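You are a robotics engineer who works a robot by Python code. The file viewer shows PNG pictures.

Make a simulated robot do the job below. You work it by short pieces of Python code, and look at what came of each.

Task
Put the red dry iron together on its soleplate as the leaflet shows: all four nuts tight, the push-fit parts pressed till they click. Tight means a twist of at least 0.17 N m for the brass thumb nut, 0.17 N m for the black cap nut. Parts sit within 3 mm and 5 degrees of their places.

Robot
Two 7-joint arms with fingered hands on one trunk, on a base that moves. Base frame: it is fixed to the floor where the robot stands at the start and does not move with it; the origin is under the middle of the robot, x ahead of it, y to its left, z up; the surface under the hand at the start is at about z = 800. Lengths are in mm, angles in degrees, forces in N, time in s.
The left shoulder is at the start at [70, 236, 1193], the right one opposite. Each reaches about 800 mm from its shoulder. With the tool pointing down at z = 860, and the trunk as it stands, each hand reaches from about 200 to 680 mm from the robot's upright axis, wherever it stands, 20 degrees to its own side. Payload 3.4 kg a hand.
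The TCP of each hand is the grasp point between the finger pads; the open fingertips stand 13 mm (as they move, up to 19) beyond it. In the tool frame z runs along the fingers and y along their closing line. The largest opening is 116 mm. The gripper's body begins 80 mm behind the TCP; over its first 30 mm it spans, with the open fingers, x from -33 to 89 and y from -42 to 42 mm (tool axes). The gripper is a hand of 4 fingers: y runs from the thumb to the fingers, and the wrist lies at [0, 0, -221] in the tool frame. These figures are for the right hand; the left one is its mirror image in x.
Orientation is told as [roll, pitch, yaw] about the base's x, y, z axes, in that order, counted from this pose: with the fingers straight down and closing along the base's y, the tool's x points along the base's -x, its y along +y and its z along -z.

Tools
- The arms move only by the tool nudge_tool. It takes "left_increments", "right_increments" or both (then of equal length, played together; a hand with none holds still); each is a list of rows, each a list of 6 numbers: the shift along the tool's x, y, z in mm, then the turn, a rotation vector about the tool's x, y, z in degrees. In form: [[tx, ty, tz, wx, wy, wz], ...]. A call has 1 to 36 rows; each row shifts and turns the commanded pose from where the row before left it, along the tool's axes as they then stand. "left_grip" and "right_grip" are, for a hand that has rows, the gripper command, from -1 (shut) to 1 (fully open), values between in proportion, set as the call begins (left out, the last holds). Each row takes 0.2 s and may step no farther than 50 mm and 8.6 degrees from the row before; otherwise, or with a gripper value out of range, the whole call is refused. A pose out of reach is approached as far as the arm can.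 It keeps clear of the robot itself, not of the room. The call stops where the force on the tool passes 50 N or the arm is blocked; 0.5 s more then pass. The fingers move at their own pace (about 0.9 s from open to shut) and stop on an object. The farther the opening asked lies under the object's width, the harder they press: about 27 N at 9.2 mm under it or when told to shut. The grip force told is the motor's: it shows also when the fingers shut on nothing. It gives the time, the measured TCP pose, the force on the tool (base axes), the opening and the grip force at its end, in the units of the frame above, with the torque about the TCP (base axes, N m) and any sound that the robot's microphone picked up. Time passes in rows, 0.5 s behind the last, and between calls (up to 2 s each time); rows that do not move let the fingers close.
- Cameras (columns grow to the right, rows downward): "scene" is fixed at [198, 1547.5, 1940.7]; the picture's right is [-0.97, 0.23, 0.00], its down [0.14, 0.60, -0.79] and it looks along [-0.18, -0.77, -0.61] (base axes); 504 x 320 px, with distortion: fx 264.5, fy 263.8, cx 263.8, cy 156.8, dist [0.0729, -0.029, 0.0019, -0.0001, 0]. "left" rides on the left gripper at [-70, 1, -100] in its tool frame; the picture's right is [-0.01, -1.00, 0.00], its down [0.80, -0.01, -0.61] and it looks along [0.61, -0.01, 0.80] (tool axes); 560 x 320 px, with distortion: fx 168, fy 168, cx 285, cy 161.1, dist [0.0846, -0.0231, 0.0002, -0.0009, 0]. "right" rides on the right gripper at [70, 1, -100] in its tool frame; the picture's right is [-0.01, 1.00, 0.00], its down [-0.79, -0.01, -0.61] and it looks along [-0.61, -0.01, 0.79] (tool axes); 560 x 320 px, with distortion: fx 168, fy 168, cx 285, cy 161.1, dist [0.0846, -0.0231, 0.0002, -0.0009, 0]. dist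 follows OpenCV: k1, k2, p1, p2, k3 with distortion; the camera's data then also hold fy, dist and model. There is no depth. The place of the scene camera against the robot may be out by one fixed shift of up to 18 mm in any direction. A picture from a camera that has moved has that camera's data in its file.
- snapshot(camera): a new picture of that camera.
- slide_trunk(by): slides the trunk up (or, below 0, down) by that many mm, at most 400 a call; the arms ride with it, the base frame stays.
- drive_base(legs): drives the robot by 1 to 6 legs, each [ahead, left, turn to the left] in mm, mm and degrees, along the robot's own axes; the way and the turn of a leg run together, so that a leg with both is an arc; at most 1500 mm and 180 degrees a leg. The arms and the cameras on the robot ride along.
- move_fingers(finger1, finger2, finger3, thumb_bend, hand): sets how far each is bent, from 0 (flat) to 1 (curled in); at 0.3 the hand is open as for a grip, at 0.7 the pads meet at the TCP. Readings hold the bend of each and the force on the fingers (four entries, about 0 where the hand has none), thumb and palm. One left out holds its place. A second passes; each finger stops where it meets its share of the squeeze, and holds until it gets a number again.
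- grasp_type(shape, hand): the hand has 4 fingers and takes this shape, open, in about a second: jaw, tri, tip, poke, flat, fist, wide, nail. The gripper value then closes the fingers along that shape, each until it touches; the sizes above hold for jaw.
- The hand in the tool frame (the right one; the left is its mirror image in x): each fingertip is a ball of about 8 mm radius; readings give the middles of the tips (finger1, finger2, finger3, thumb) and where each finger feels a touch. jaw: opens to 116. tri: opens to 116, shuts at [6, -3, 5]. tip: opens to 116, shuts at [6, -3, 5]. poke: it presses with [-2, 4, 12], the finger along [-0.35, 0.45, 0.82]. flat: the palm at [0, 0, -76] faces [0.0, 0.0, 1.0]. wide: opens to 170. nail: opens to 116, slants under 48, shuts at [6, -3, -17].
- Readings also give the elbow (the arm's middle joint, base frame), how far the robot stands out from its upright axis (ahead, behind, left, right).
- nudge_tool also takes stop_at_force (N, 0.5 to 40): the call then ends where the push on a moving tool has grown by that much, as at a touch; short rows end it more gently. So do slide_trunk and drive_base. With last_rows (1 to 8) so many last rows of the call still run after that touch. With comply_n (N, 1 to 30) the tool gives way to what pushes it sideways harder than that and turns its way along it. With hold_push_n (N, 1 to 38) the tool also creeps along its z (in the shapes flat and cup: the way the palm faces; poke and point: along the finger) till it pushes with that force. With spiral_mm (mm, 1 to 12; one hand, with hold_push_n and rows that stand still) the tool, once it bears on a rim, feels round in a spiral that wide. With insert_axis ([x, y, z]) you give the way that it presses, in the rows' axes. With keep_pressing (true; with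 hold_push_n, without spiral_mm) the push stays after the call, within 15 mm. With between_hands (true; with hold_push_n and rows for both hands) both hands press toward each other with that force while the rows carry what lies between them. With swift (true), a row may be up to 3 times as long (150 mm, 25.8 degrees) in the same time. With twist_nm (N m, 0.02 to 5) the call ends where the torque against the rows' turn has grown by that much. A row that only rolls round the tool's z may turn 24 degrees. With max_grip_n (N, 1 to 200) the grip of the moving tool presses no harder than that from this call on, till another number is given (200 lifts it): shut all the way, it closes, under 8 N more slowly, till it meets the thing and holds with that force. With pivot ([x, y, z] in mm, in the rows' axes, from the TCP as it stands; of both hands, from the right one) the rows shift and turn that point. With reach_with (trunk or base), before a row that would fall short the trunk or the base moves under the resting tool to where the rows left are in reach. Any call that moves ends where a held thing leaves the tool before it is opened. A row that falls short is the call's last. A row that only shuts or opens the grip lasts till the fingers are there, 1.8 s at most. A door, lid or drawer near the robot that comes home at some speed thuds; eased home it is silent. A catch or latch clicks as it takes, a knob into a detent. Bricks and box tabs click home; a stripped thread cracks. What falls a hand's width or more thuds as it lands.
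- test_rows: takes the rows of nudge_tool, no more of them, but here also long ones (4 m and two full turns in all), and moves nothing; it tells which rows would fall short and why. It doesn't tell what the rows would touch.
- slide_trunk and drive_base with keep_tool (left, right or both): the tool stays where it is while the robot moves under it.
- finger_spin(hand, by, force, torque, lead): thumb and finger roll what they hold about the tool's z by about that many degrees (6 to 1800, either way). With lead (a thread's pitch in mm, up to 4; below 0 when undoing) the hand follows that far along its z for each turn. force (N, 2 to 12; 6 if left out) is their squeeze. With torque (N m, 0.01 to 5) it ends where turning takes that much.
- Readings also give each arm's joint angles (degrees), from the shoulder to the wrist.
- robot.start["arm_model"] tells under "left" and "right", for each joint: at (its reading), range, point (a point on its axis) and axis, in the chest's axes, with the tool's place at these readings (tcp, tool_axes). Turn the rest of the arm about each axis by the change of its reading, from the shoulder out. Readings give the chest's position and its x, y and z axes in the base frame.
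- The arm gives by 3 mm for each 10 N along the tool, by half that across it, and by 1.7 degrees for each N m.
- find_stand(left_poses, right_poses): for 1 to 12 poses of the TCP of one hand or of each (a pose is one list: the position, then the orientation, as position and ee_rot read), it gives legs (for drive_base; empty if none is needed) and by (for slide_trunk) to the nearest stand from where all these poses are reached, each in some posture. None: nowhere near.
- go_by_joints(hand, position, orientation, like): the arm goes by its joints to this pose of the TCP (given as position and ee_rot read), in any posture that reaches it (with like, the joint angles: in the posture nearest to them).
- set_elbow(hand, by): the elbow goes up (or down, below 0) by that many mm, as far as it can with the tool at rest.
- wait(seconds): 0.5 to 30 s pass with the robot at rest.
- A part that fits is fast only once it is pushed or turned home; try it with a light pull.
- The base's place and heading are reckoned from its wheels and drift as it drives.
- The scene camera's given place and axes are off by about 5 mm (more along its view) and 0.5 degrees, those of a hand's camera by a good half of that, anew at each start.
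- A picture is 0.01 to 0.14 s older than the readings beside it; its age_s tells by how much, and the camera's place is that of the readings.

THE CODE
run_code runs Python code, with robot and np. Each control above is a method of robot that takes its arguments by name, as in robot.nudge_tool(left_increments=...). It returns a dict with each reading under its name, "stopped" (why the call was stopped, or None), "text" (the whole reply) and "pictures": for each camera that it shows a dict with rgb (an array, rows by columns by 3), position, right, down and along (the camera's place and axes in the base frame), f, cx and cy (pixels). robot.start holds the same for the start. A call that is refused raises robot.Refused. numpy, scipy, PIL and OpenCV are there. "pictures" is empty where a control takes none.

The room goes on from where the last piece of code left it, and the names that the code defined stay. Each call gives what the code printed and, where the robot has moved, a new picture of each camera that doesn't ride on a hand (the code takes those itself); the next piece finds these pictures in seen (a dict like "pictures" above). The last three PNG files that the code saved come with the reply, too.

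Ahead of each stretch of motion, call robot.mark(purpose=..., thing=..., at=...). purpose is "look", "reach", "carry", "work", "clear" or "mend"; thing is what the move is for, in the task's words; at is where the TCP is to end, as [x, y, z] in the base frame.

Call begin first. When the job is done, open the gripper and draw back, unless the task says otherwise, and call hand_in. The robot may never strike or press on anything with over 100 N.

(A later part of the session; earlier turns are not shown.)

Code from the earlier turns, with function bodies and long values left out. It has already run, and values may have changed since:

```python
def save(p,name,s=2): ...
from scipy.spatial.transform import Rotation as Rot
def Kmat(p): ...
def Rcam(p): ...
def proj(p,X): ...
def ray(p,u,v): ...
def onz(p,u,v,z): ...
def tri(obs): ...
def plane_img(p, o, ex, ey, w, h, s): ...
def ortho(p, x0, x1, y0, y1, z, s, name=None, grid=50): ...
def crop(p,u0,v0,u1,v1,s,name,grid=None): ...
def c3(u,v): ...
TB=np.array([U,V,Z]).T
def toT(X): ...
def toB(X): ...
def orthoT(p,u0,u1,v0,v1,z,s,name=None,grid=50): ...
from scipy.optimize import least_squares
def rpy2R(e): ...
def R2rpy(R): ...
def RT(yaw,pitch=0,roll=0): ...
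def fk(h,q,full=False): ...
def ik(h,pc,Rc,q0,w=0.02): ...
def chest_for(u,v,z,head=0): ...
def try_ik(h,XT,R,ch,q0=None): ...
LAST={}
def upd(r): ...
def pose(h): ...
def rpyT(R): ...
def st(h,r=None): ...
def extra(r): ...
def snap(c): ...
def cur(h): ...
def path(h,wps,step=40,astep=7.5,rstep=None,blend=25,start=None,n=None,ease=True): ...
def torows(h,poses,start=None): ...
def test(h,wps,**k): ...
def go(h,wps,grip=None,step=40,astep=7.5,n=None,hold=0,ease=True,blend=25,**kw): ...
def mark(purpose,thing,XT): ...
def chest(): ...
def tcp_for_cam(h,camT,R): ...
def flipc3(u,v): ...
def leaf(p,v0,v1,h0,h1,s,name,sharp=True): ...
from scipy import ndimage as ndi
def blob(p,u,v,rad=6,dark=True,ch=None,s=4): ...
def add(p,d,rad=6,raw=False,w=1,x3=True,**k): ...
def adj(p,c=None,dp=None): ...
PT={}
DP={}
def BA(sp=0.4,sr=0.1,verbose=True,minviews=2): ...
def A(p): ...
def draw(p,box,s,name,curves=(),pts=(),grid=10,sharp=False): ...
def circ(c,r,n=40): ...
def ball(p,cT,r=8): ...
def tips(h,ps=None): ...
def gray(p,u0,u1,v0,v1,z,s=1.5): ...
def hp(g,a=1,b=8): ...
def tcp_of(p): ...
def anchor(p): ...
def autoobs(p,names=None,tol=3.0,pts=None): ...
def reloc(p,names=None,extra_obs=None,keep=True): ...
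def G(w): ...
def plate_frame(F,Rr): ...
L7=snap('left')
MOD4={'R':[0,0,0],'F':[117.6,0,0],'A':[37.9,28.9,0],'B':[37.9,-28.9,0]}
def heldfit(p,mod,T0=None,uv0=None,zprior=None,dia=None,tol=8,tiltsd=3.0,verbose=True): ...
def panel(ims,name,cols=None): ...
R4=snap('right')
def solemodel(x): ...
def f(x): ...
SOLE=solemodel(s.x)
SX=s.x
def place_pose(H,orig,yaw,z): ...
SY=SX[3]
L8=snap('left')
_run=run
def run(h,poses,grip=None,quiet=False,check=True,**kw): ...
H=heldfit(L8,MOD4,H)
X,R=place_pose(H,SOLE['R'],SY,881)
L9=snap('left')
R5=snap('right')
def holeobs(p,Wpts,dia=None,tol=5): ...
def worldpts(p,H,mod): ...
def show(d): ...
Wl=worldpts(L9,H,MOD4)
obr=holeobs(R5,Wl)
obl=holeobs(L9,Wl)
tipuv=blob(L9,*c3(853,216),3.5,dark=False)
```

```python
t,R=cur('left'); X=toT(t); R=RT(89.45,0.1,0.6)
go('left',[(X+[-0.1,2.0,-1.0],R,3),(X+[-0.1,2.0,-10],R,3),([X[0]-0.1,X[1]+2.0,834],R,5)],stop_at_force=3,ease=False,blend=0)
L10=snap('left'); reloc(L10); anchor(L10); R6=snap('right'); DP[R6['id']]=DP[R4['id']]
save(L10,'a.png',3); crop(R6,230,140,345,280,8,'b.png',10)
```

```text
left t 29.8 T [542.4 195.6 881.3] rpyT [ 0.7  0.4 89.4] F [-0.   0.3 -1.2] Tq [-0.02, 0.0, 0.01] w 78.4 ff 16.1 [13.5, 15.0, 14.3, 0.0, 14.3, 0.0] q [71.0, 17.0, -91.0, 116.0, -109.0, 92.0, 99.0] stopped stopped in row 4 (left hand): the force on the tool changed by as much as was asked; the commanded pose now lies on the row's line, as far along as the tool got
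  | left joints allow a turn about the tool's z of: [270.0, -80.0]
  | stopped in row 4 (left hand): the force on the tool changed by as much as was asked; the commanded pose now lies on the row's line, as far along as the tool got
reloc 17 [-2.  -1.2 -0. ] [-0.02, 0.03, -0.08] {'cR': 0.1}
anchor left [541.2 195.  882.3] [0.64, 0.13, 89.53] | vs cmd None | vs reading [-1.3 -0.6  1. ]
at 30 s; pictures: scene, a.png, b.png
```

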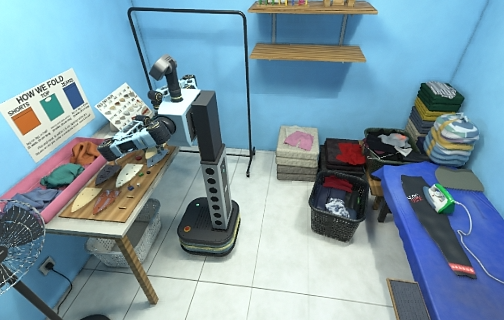

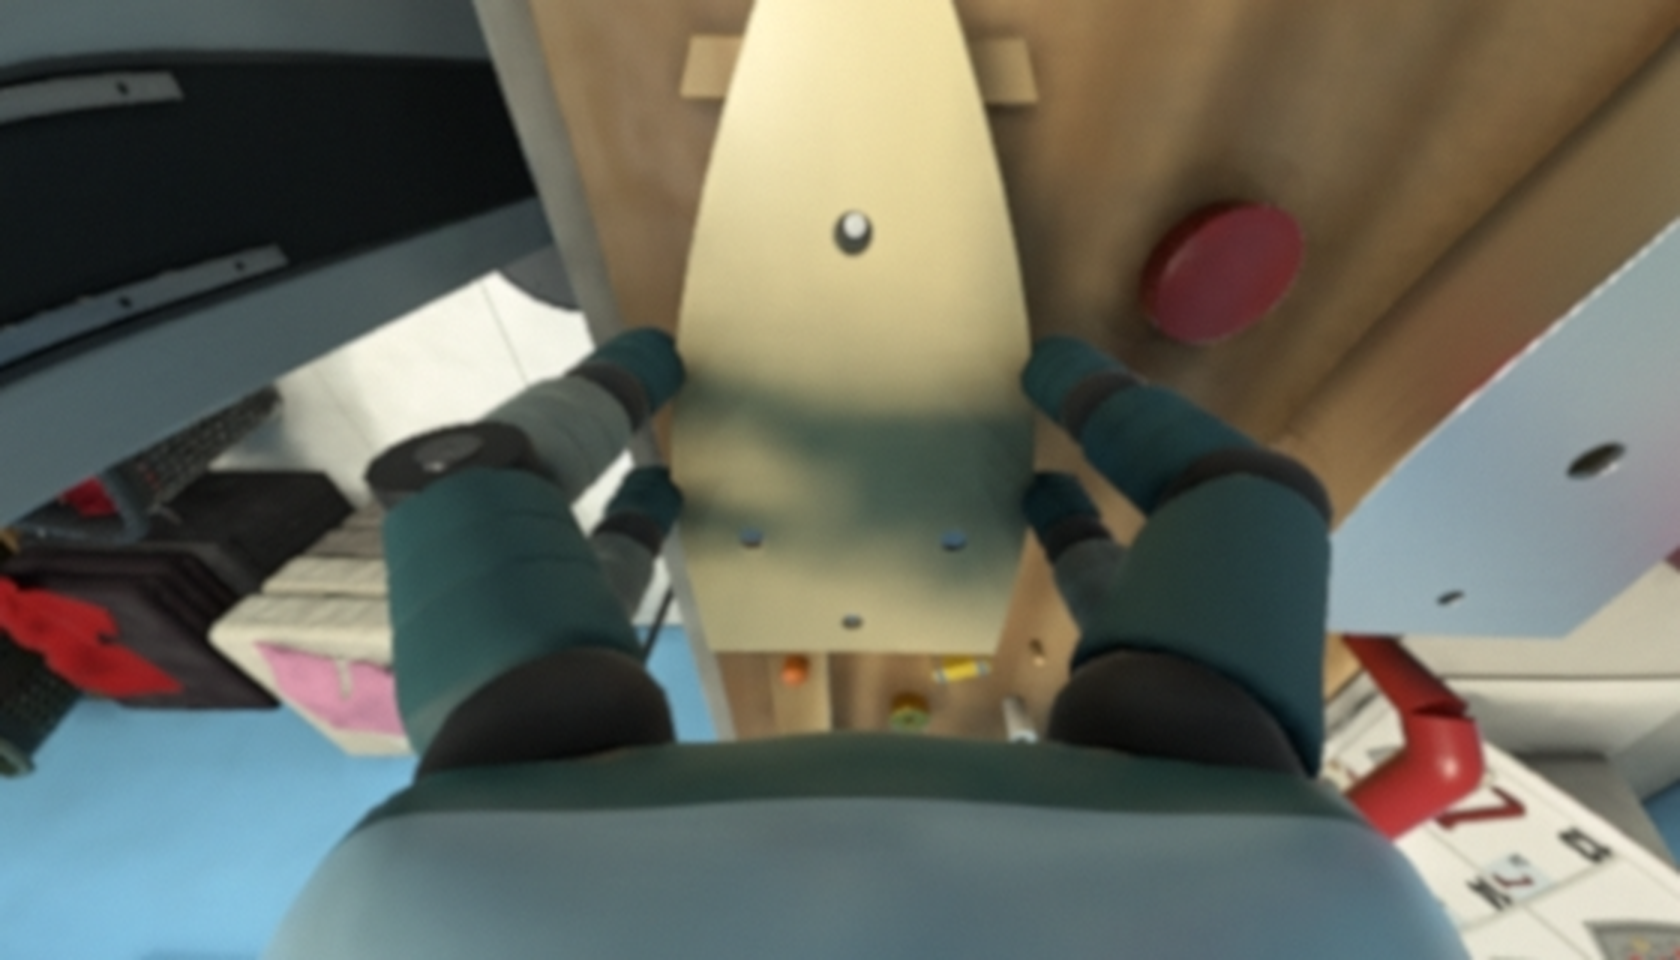

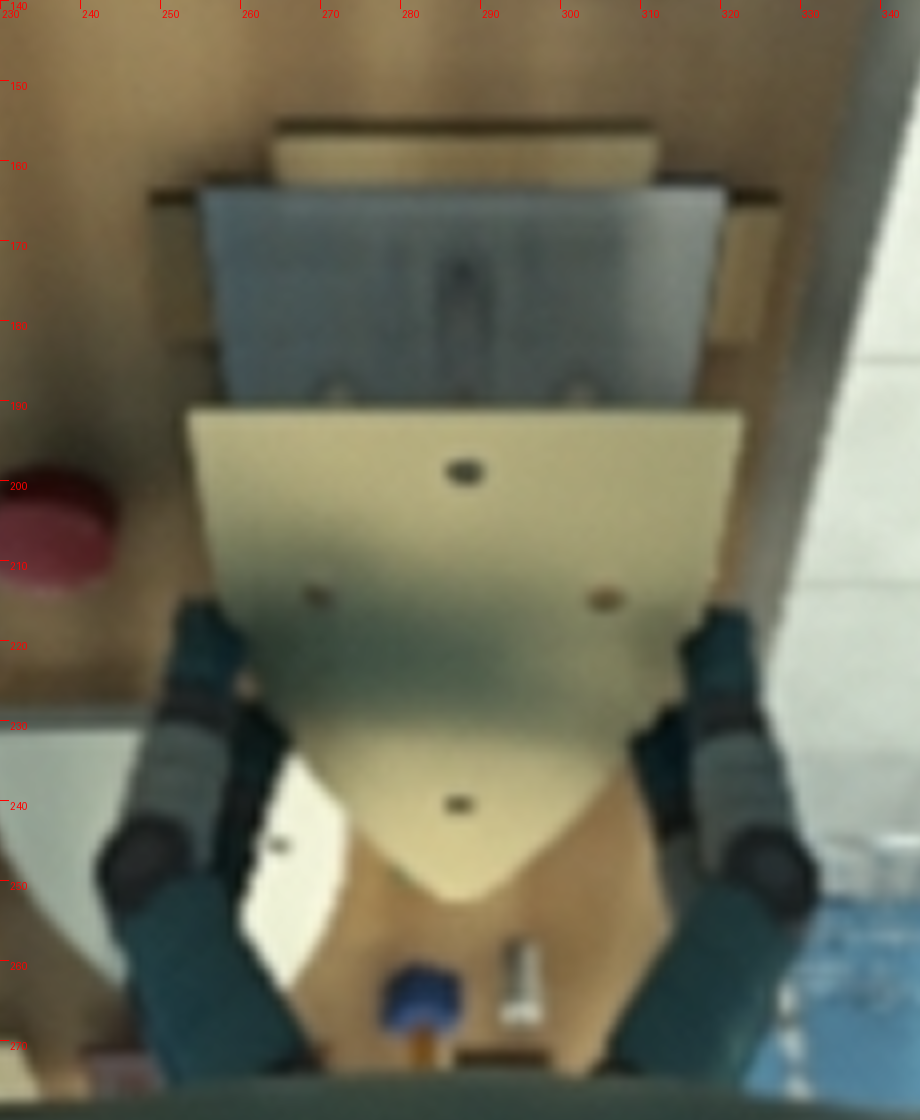

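```python
def edgecirc(p,X0,r0,z=None,inner_dark=True,n=36,span=1.6,ch=None,arc=None,ret=False):
    """fit circle (in plane z) to the strongest radial edge near r0"""
    q=A(p); a=p['rgb'].astype(float); g=a.mean(2) if ch is None else a@np.array(ch,float); c=np.array(X0,float)
    for it in range(3):
        P_=[];W_=[]
        for t in np.linspace(*(arc or (0,2*np.pi)),n,endpoint=False):
            rs=np.linspace(r0-span,r0+span,41); Xs=c+np.c_[rs*np.cos(t),rs*np.sin(t),0*rs]; uv=proj(q,toB(Xs))
            pr=ndi.map_coordinates(g,[uv[:,1],uv[:,0]],order=3,mode='nearest'); d=np.gradient(pr)
            d=np.abs(d) if inner_dark is None else d*(1 if inner_dark else -1)
            k=np.argmax(d)
            if 0<k<40:
                w=np.clip(d-0.6*d[k],0,None); P_.append((Xs*w[:,None]).sum(0)/w.sum()); W_.append(d[k])
        P_=np.array(P_);W_=np.array(W_)/np.max(W_)
        s=least_squares(lambda x: np.r_[(np.hypot(P_[:,0]-x[0],P_[:,1]-x[1])-x[2])*W_,0.5*(x[2]-r0)],[c[0],c[1],r0],loss='cauchy',f_scale=0.15)
        c[:2]=s.x[:2]
    return c,s.x[2]
for p in (L7,L9,L10):
    Wl=worldpts(p,H,MOD4); t,R=tcp_of(p)
    print(p['id'],{n:np.round(R.T@(toB(edgecirc(p,Wl[n],3.5)[0])-t),2).tolist() for n in Wl},edgecirc(p,Wl['F'],3.5))
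Wl=worldpts(L10,H,MOD4)
print('tip',edgecirc(L10,[541,241.5,876],1.8,inner_dark=False,span=1.0))
for p in (R5,R6): print(p['id'],edgecirc(p,[539.5,123,879.5],3.5,span=3),edgecirc(p,[539.5,242,879.5],3.5,span=3),blob(p,*c3(708,620),12))
panel([crop(L10,265,55,305,95,18,None,10),crop(L10,265,190,305,230,18,None,10)],'a.png')
```

```text
11 {'R': [70.93, 0.47, 4.07], 'F': [-46.65, 1.41, 2.66], 'A': [33.64, 29.8, 4.09], 'B': [32.68, -28.28, 3.14]} (array([525.2, 635.4, 893.5]), np.float64(3.5618870357730272))
code28:13: RuntimeWarning: invalid value encountered in divide
  w=np.clip(d-0.6*d[k],0,None); P_.append((Xs*w[:,None]).sum(0)/w.sum()); W_.append(d[k])
Traceback (most recent call last):
  File "code28", line 20, in <module>
    print(p['id'],{n:np.round(R.T@(toB(edgecirc(p,Wl[n],3.5)[0])-t),2).tolist() for n in Wl},edgecirc(p,Wl['F'],3.5))
                                       ~~~~~~~~^^^^^^^^^^^^^
  File "code28", line 15, in edgecirc
    s=least_squares(lambda x: np.r_[(np.hypot(P_[:,0]-x[0],P_[:,1]-x[1])-x[2])*W_,0.5*(x[2]-r0)],[c[0],c[1],r0],loss='cauchy',f_scale=0.15)
ValueError: Residuals are not finite in the initial point.
at 30 s; pictures: none, as the robot has not moved
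```

```python
def edgecirc(p,X0,r0,inner_dark=True,n=36,span=1.6,ch=None,arc=None,rw=0.5):
    q=A(p); a=p['rgb'].astype(float); g=a.mean(2) if ch is None else a@np.array(ch,float); c=np.array(X0,float)
    g=ndi.spline_filter(g,3)
    for it in range(3):
        P_=[];W_=[]
        for t in np.linspace(*(arc or (0,2*np.pi)),n,endpoint=False):
            rs=np.linspace(r0-span,r0+span,41); Xs=c+np.c_[rs*np.cos(t),rs*np.sin(t),0*rs]; uv=proj(q,toB(Xs))
            if np.isnan(uv).any(): continue
            pr=ndi.map_coordinates(g,[uv[:,1],uv[:,0]],order=3,mode='nearest',prefilter=False); d=np.gradient(pr)
            d=np.abs(d) if inner_dark is None else d*(1 if inner_dark else -1)
            k=np.argmax(d)
            if 0<k<40 and d[k]>0:
                w=np.clip(d-0.7*d[k],0,None); lab,_=ndi.label(w>0); w=w*(lab==lab[k]); P_.append((Xs*w[:,None]).sum(0)/w.sum()); W_.append(d[k])
        if len(P_)<5: return c,np.nan
        P_=np.array(P_);W_=np.clip(np.array(W_)/np.percentile(W_,70),0,1)
        s=least_squares(lambda x: np.r_[(np.hypot(P_[:,0]-x[0],P_[:,1]-x[1])-x[2])*W_,rw*(x[2]-r0)],[c[0],c[1],r0],loss='cauchy',f_scale=0.15)
        c[:2]=s.x[:2]
    return c,round(float(s.x[2]),2)
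for p in (L7,L9,L10):
    Wl=worldpts(p,H,MOD4); t,R=tcp_of(p)
    print(p['id'],{n:np.round(R.T@(toB(edgecirc(p,Wl[n],3.5,span=2.5)[0])-t),2).tolist() for n in Wl},edgecirc(p,Wl['F'],3.5))
Wl=worldpts(L10,H,MOD4)
print('tip',edgecirc(L10,[541,241.5,876],1.8,inner_dark=False,span=1.0))
for p in (R5,R6): print(p['id'],edgecirc(p,[539.5,123,879.5],3.5,span=3),edgecirc(p,[539.5,242,879.5],3.5,span=3))
panel([crop(L10,265,55,305,95,18,None,10),crop(L10,265,190,305,230,18,None,10)],'a.png')
```

```text
11 {'R': [70.91, 0.47, 4.07], 'F': [-46.65, 1.41, 2.66], 'A': [33.63, 29.8, 4.09], 'B': [32.69, -28.29, 3.14]} (array([525.2, 635.4, 893.5]), 3.56)
15 {'R': [71.11, 0.5, 4.07], 'F': [-46.1, 1.16, 2.66], 'A': [34.12, 29.79, 4.1], 'B': [33.8, -28.53, 3.14]} (array([541.2, 239. , 879.7]), 3.56)
17 {'R': [73.2, 0.97, 4.08], 'F': [-45.73, 1.06, 2.65], 'A': [35.63, 30.53, 4.1], 'B': [34.84, -28.38, 3.14]} (array([540.4, 240.8, 879.6]), 3.64)
tip (array([540.7, 241.3, 876. ]), 1.98)
16 (array([539.5, 122.3, 879.5]), 3.13) (array([539.6, 242.5, 879.5]), 2.93)
18 (array([538.9, 122.7, 879.5]), 3.41) (array([539.8, 241.8, 879.5]), 3.48)
at 30 s; pictures: a.png
```

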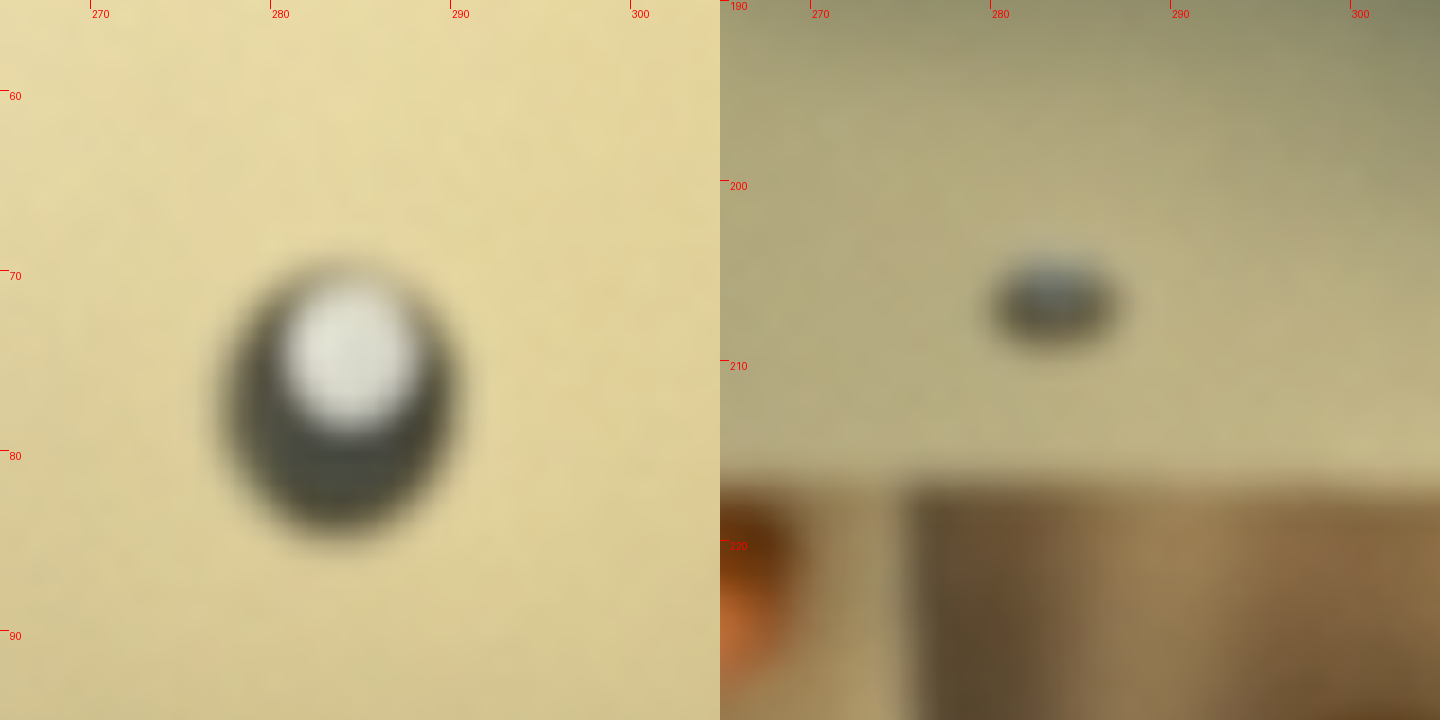

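```python
t,R=cur('left'); X=toT(t)
go('left',[(X+[0.4,0.9,0.3],R,1),(X+[0.4,0.9,-7],R,1.5),([X[0]+0.4,X[1]+0.9,835],R,5)],stop_at_force=5,ease=False,blend=0)
L11=snap('left'); reloc(L11); anchor(L11); R7=snap('right'); DP[R7['id']]=DP[R4['id']]
save(L11,'a.png',3); crop(R7,230,140,345,280,8,'b.png',10)
```

```text
left t 32.0 T [539.5 196.  874.9] rpyT [ 1.7  0.2 89.8] F [-3.8  1.7  5.9] Tq [-0.02, 0.86, 0.2] w 30.4 ff 15.5 [11.6, 8.0, 7.8, 0.0, 5.0, 0.1] q [70.0, 17.0, -91.0, 116.0, -109.0, 91.0, 98.0] stopped stopped in row 9 (left hand): the force on the tool changed by as much as was asked; the commanded pose now lies on the row's line, as far along as the tool got
  | left joints allow a turn about the tool's z of: [270.0, -90.0]
  | stopped in row 9 (left hand): the force on the tool changed by as much as was asked; the commanded pose now lies on the row's line, as far along as the tool got
reloc 19 [-0.5 -1.   0.2] [-0.06, 0.02, -0.08] {'cR': 0.2, 'cC': 0.1}
anchor left [538.9 195.7 875.1] [1.86, 0.2, 89.72] | vs cmd None | vs reading [-0.6 -0.2  0.2]
at 32 s; pictures: scene, a.png, b.png
```

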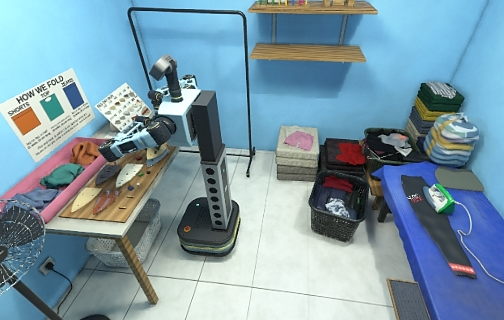

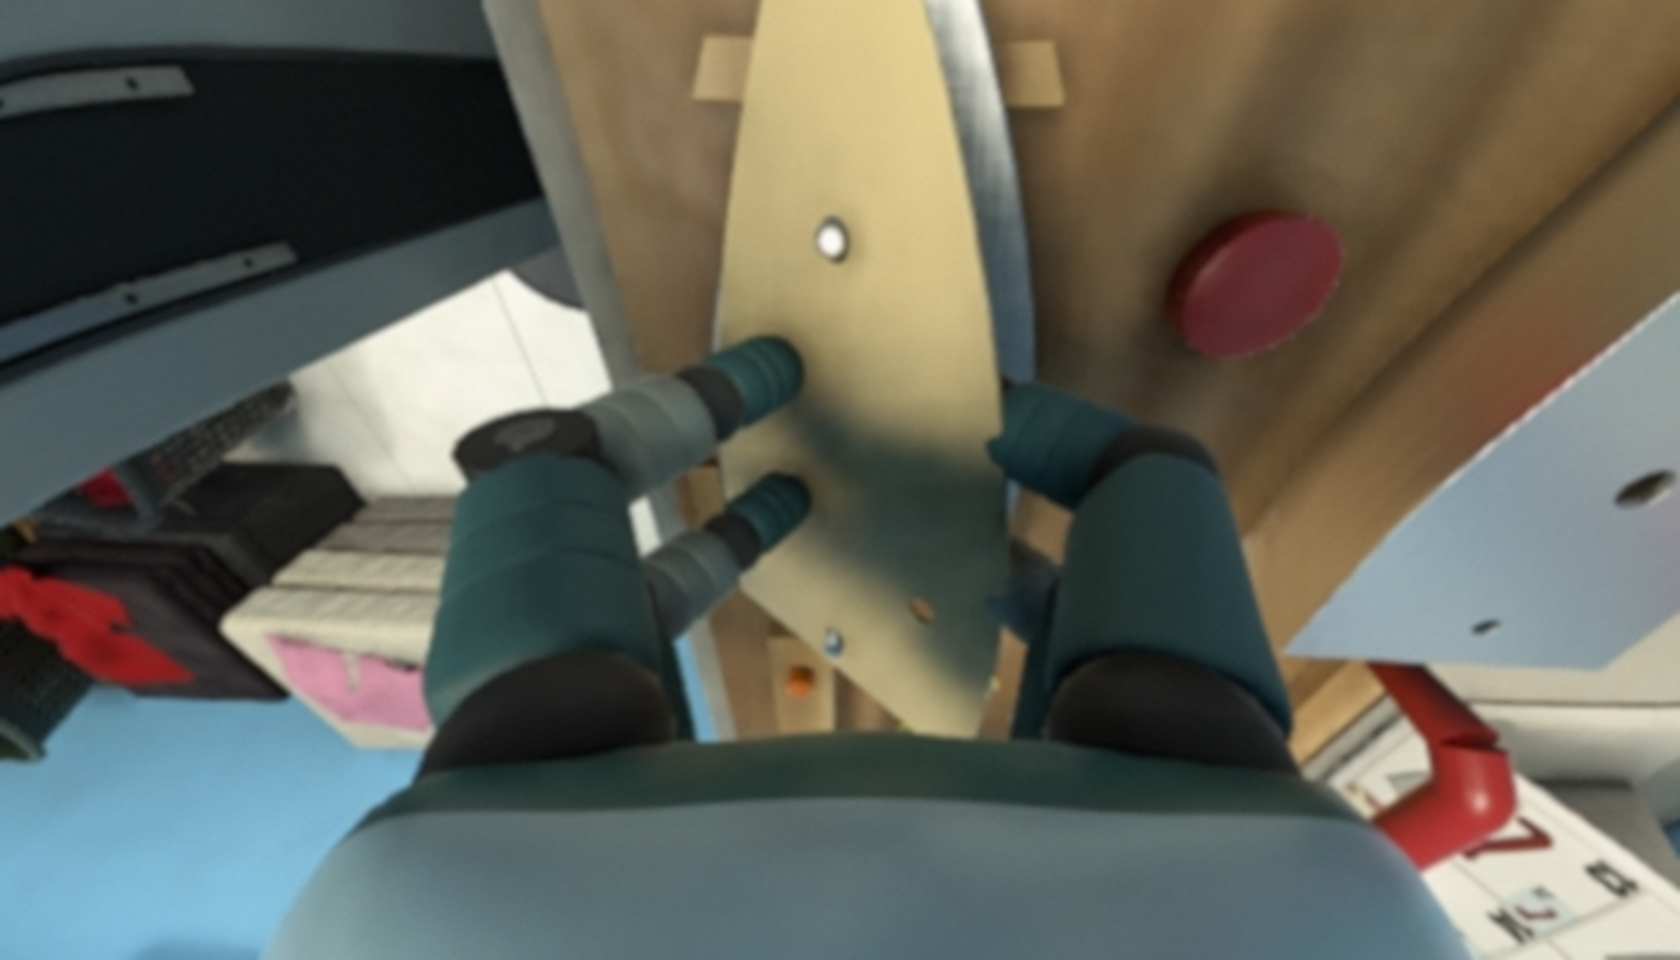

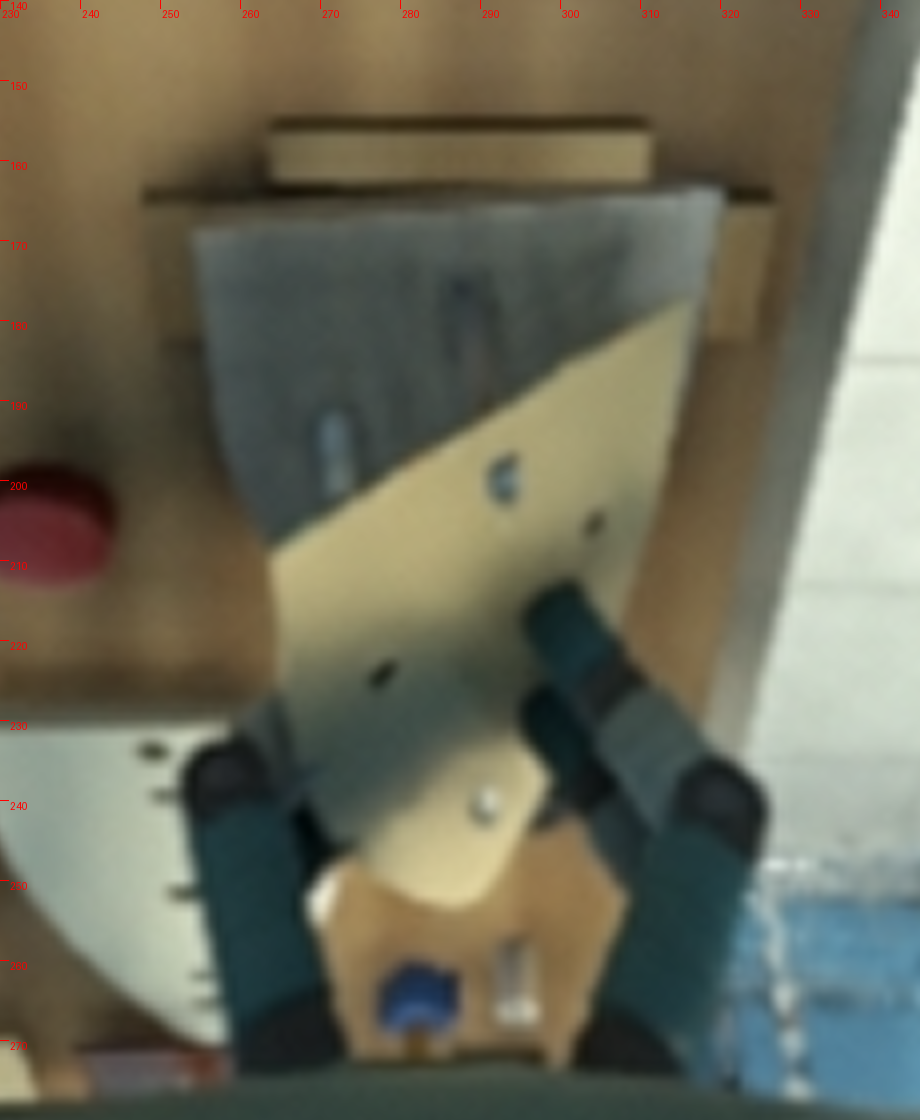

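```python
t,R=cur('left'); X=toT(t); print(LAST['left_fingertips'])
mark('mend','first mica sheet',X)
run('left',[(t,R)]*2,grip=G(48))
L12=snap('left'); R8=snap('right'); DP[R8['id']]=DP[R4['id']]; print(LAST['left_fingertips'])
save(L12,'a.png',3); crop(R8,230,140,345,280,8,'b.png',10)
```

```text
[[-19.4, 20.2, 2.2], [20.4, 19.6, 1.7], [19.3, -15.1, 0.8], [-18.1, -12.3, -0.1]]
left t 35.2 T [539.7 196.7 873.9] rpyT [ 0.7  0.2 89.4] F [2.6 0.3 0.3] Tq [-0.01, 0.08, 0.06] w 47.9 ff 0.1 [0.0, 0.1, 1.8, 0.0, 0.0, 0.1] q [70.0, 17.0, -92.0, 117.0, -110.0, 91.0, 99.0] stopped None
  | left joints allow a turn about the tool's z of: [270.0, -90.0]
[[-18.9, 32.6, 4.6], [18.8, 32.7, 3.6], [19.9, -32.0, 5.8], [-17.8, -32.4, 4.2]]
at 35 s; pictures: scene, a.png, b.png
```

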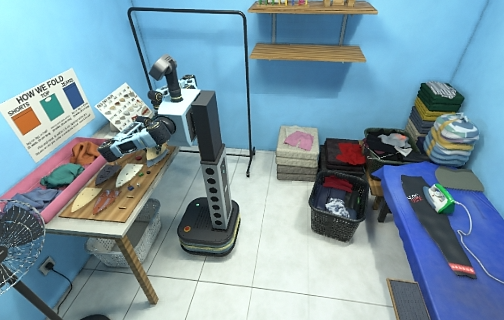

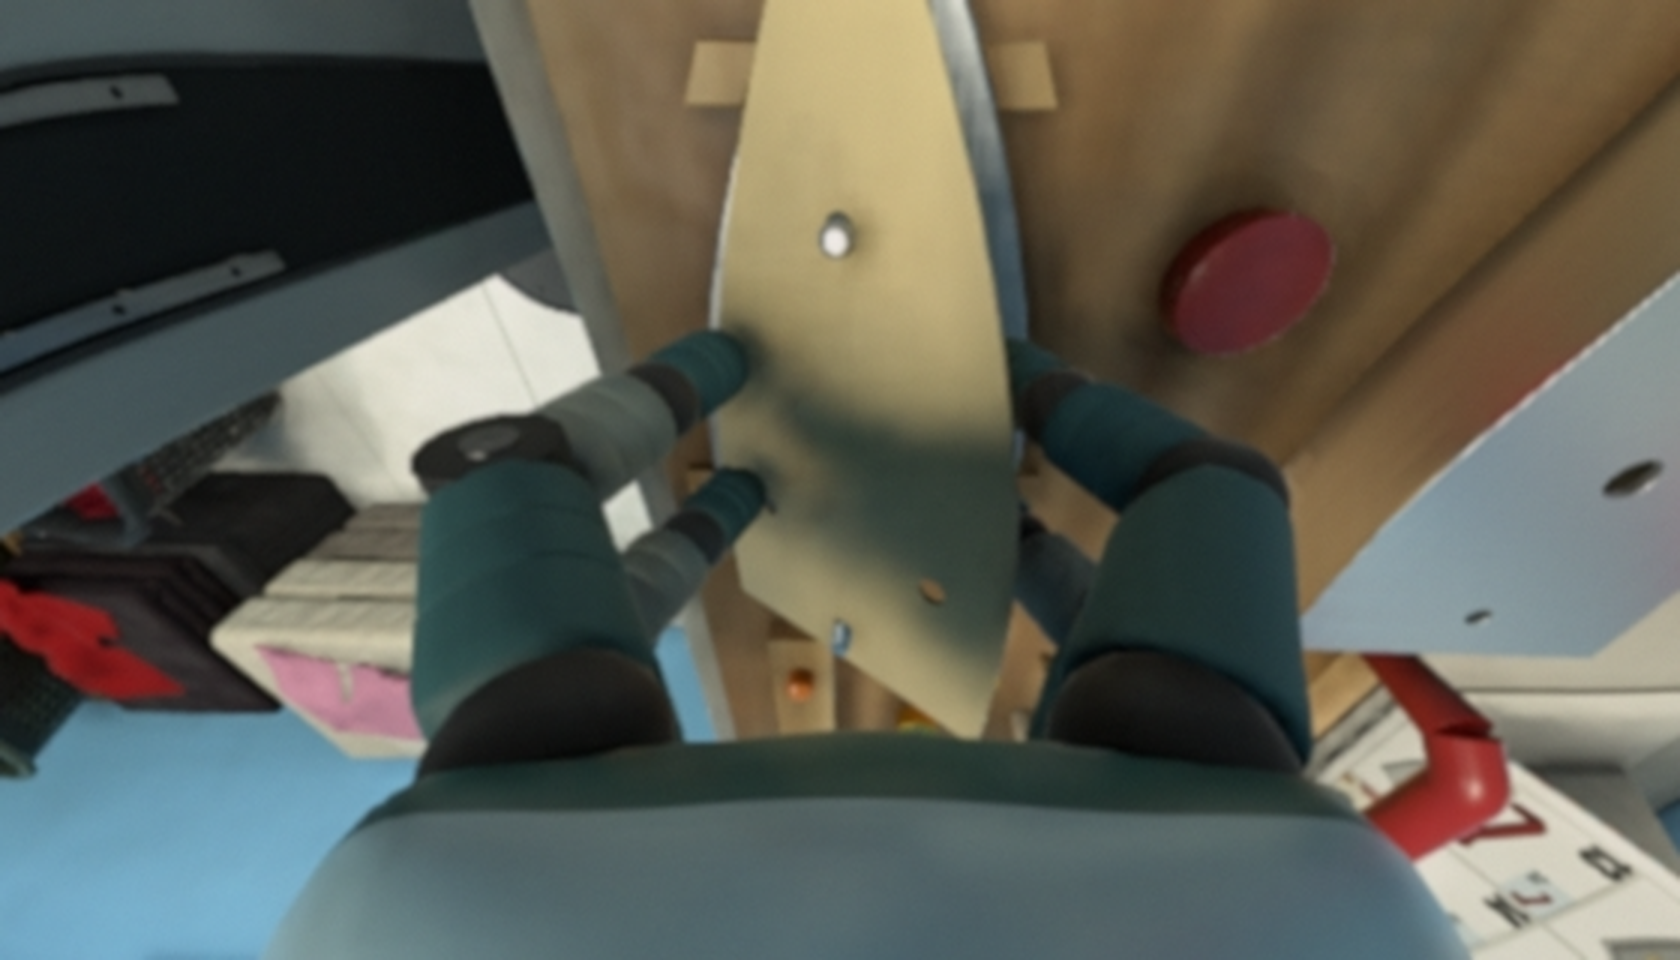

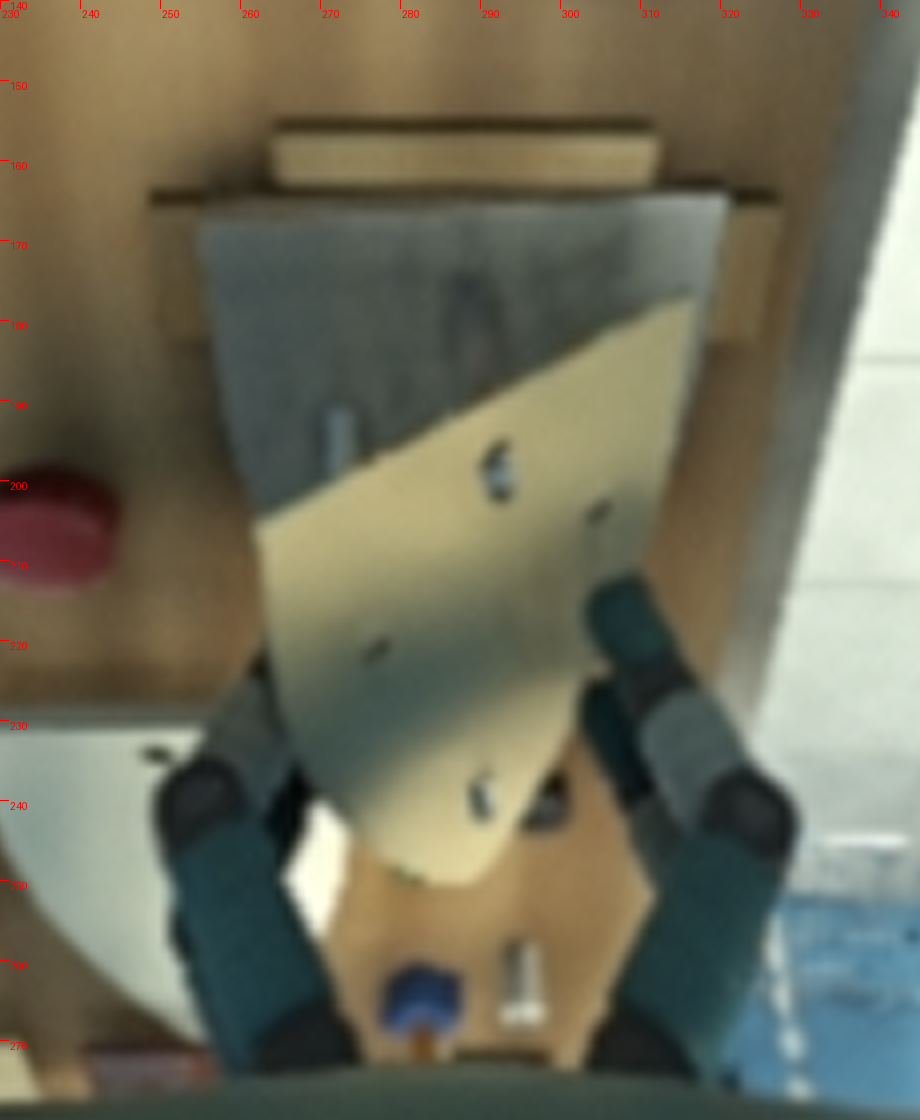

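```python
t,R=cur('left')
run('left',[(t,R)]*2,grip=1)
L13=snap('left'); R9=snap('right'); DP[R9['id']]=DP[R4['id']]
save(L13,'a.png',3); crop(R9,230,140,345,280,8,'b.png',10)
```

```text
left t 36.3 T [539.6 196.7 874.2] rpyT [ 0.6  0.1 89.4] F [-0.5  0.3  0.1] Tq [-0.01, -0.01, 0.0] w 115.1 ff 0.1 [0.1, 0.0, 0.0, 0.0, 0.0, 0.0] q [70.0, 17.0, -92.0, 117.0, -110.0, 91.0, 99.0] stopped None
  | left joints allow a turn about the tool's z of: [270.0, -90.0]
at 36 s; pictures: scene, a.png, b.png
```

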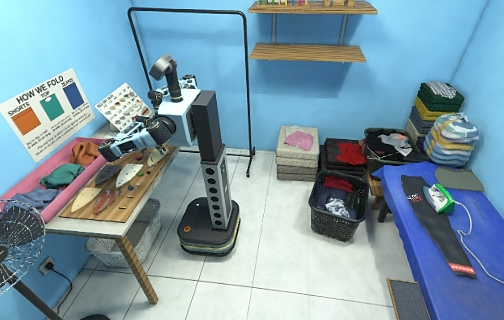

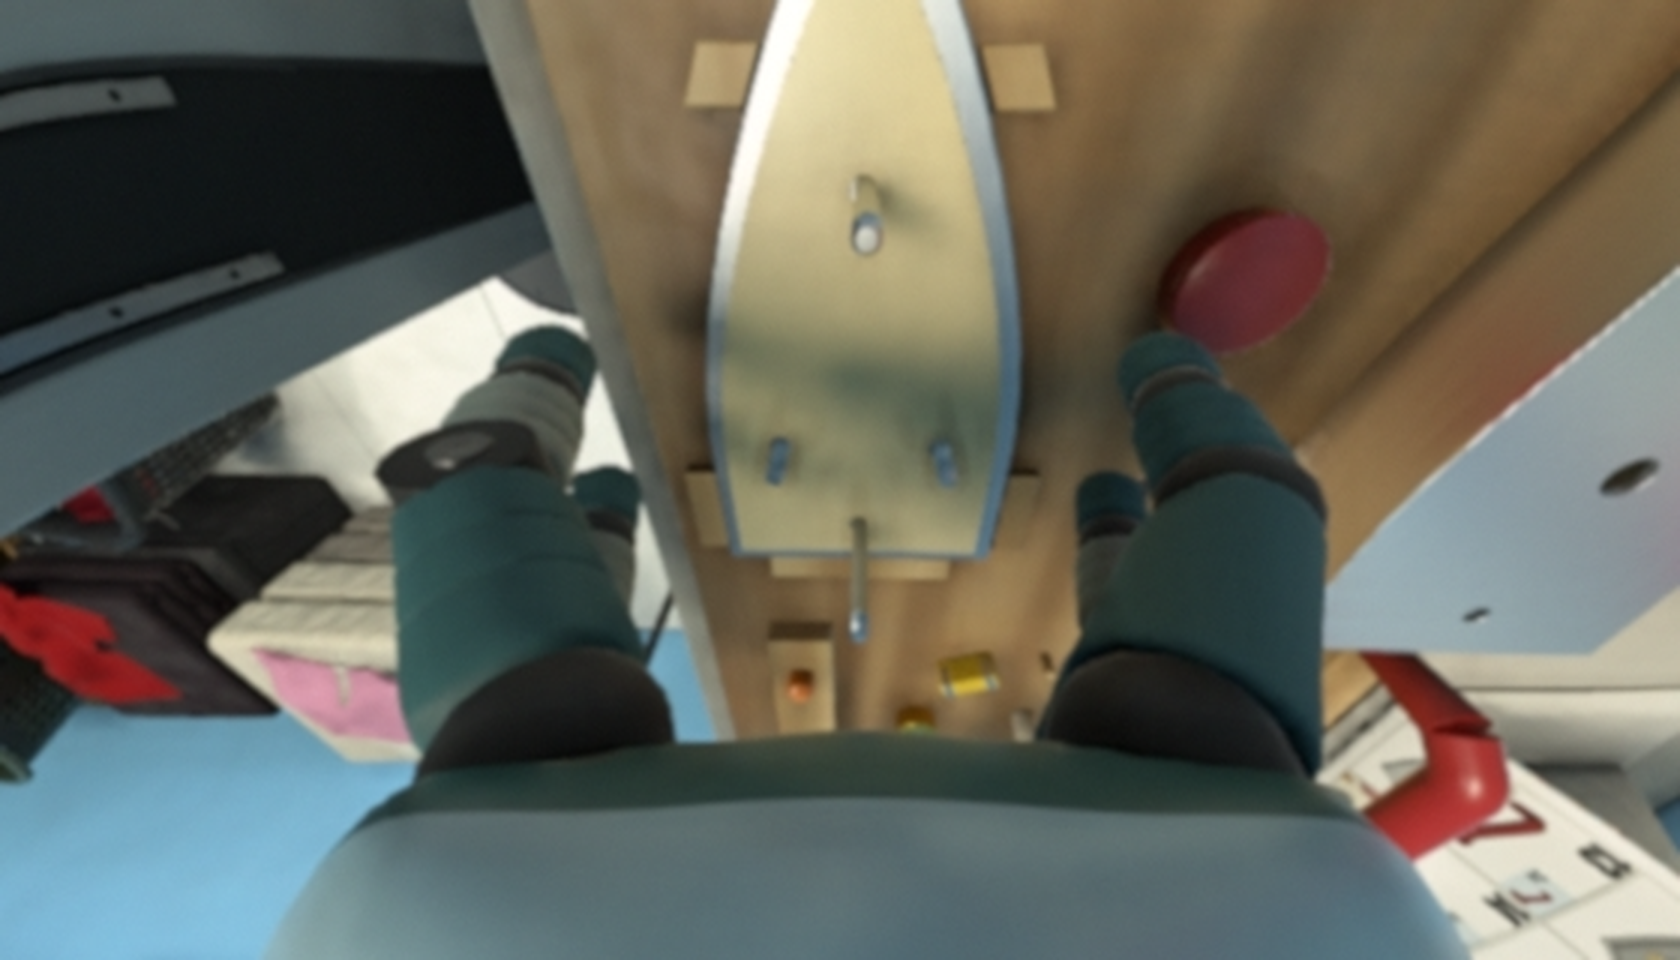

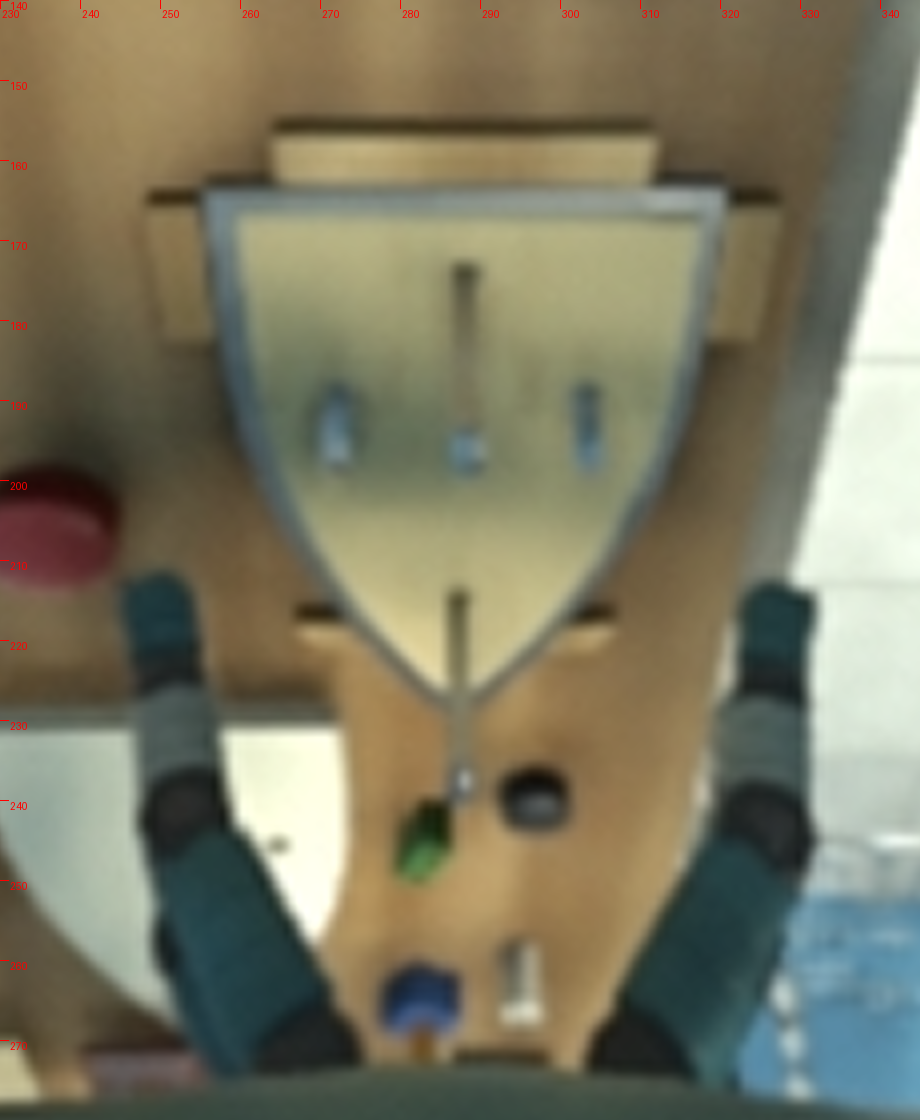

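```python
reloc(L13); anchor(L13)
for p in (R5,R6,R9): DP.pop(p['id'],None); reloc(p)
panel([crop(L13,272,52,306,92,20,None,5),crop(L13,245,135,330,222,9,None,5)],'a.png')
panel([crop(R9,262,165,312,205,15,None,5),crop(R9,272,208,302,246,15,None,5)],'b.png')
```

```text
reloc 23 [-1.  -0.5 -0.3] [-0.0, 0.06, -0.06] {'cR': 0.3, 'cC': 0.2}
anchor left [538.2 196.4 875.2] [0.59, 0.01, 89.36] | vs cmd [-0.7  0.7  0. ] | vs reading [-1.3 -0.4  1. ]
reloc 16 [-0.1  0.4 -0.4] [0.02, 0.04, -0.01] {'spR': 0.0, 'nut2': 0.2, 'nut1': 0.2}
reloc 18 [-0.2  0.5 -0.5] [0.03, 0.04, 0.0] {'spR': 0.1, 'nut2': 0.1, 'nut1': 0.2}
reloc 24 [ 0.  -0.2 -0.5] [-0.02, 0.03, -0.01] {'spR': 0.1, 'nut2': 0.1, 'nut1': 0.2}
at 36 s; pictures: a.png, b.png
```

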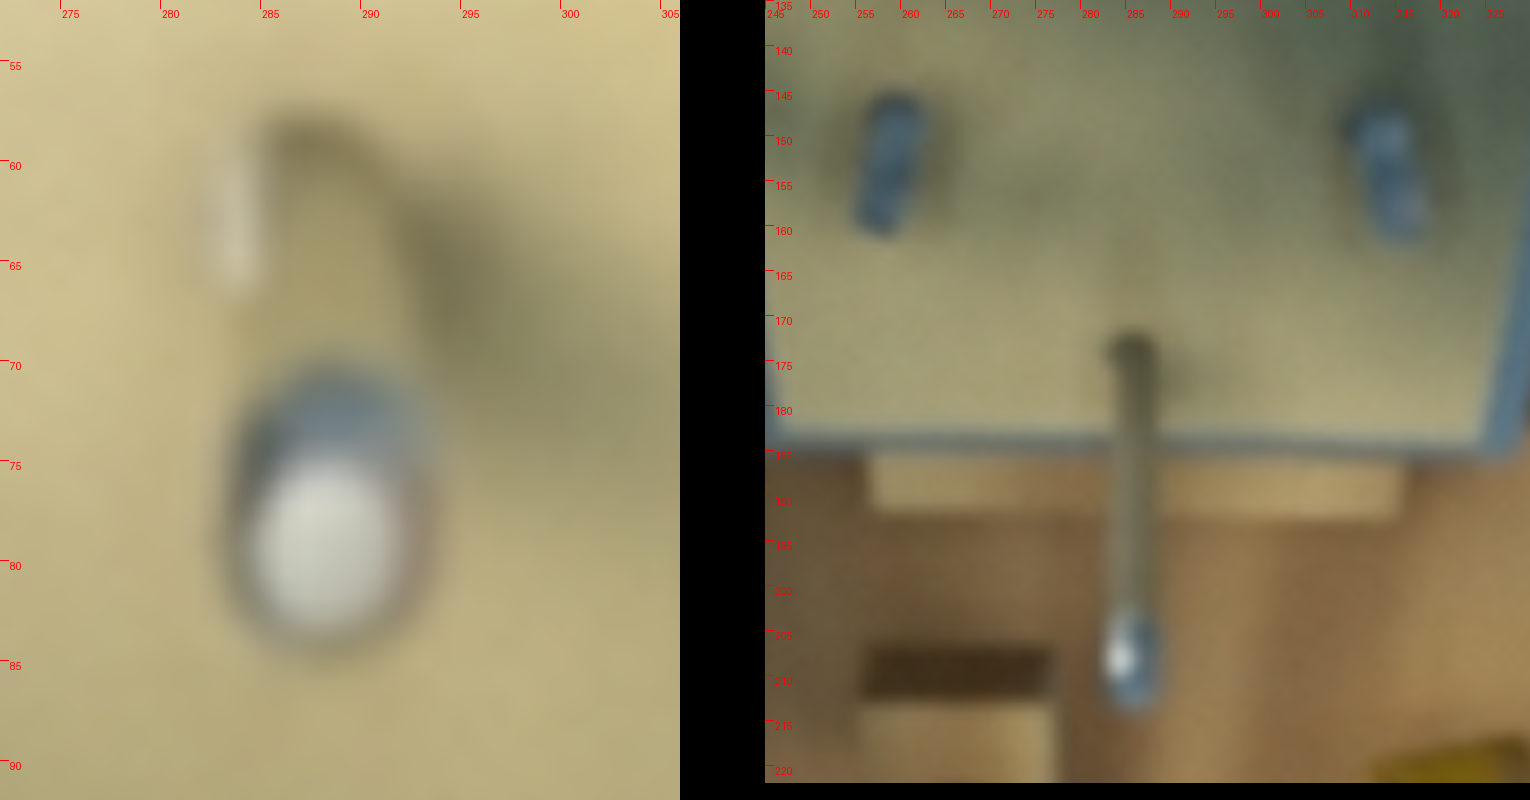

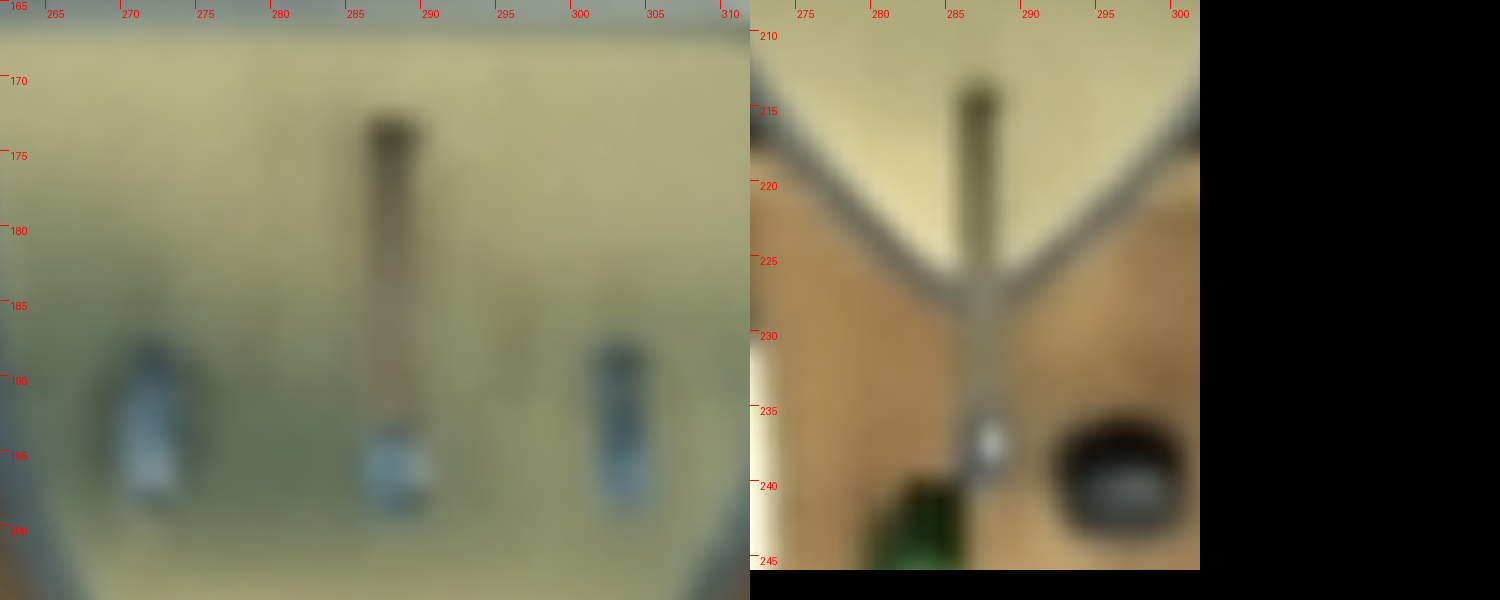

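```python
for n,l,r_ in [('F',(288.2,79.3),(287.6,240.0)),('R',(285.8,212.7),(288.3,198.5)),('A',(257.6,159.7),(303.5,198.6)),('B',(315.9,160.4),(272.1,197.7))]:
    X,e=tri([(A(L13),*l),(A(R9),*r_)]); z=toT(X)[2]; print(n,toT(X),e,toT(onz(A(L13),*l,z)),toT(onz(A(R9),*r_,z)))
for p in (R5,R6): print(p['id'],edgecirc(p,[539.5,123,880],3.5,span=3),edgecirc(p,[539.5,242,880],3.5,span=3))
print(toT(onz(A(R4),288,197,877)))
```

```text
F [539.9 242.3 878.1] [array([-0.4,  0. ]), array([-0.1,  0. ])] [540.  242.3 878.1] [539.7 242.3 878.1]
R [538.8 123.4 877.7] [array([ 0.1, -0. ]), array([0.1, 0. ])] [538.7 123.4 877.7] [538.9 123.4 877.7]
A [510.6 162.9 844.7] [array([ 0.1, -0. ]), array([0., 0.])] [510.5 162.9 844.7] [510.7 162.8 844.7]
B [568.1 161.5 843.7] [array([-0.4, -0. ]), array([-0.2,  0. ])] [568.5 161.5 843.7] [567.7 161.4 843.7]
16 (array([540. , 120.9, 880. ]), 3.13) (array([540.2, 241.1, 880. ]), 2.89)
18 (array([539.3, 121.4, 880. ]), 3.4) (array([540.3, 240.4, 880. ]), 3.47)
[539.3 121.6 877. ]
at 36 s; pictures: none, as the robot has not moved
```

```python
STUD={'R':np.array([538.8,124.0,878]),'F':np.array([539.9,241.6,878]),'A':np.array([510.4,162.4,844]),'B':np.array([568.1,161.6,844])}; SY=-0.53
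d,yw=plate_frame(PT['eF'],PT['eR']); g=PT['eR']+d*51; print(g,yw)
mark('reach','heating element',[g[0],g[1],829])
R=RT(90+yw)
go('left',[([545,215,905],R,30),([600,400,905],R,48),([g[0],g[1]-25,890],R,48),([g[0],g[1],850],R,25)],grip=G(102))
L14=snap('left'); reloc(L14); anchor(L14)
save(L14,'a.png',3)
```

```text
[639.4 590.3 825.4] -0.6747864297991989
OFF by [ 2.8 -0.4 -4.8]
left t 40.2 T [642.1 589.9 845.2] rpyT [ 0.1  0.3 89.3] F [ 0.3 -0.6 -0.8] Tq [-0.0, -0.02, 0.02] w 102.4 ff 0.0 [0.1, 0.0, 0.1, 0.1, 0.0, 0.1] q [64.0, 80.0, -84.0, 110.0, -101.0, 73.0, 30.0] stopped None
  | left joints allow a turn about the tool's z of: [200.0, -140.0]
reloc 25 [-1.  -0.2 -0.3] [0.01, -0.02, -0.01] {'eB': 0.3, 'tHF': 0.1, 'eF': 0.2, 'tF': 0.1, 'eA': 0.6, 'm2B': 0.1, 'eR': 0.2}
anchor left [642.8 590.9 844.9] [-0.15, 0.24, 89.36] | vs cmd [ 3.4  0.6 -5.1] | vs reading [ 0.7  1.  -0.3]
at 40 s; pictures: scene, a.png
```

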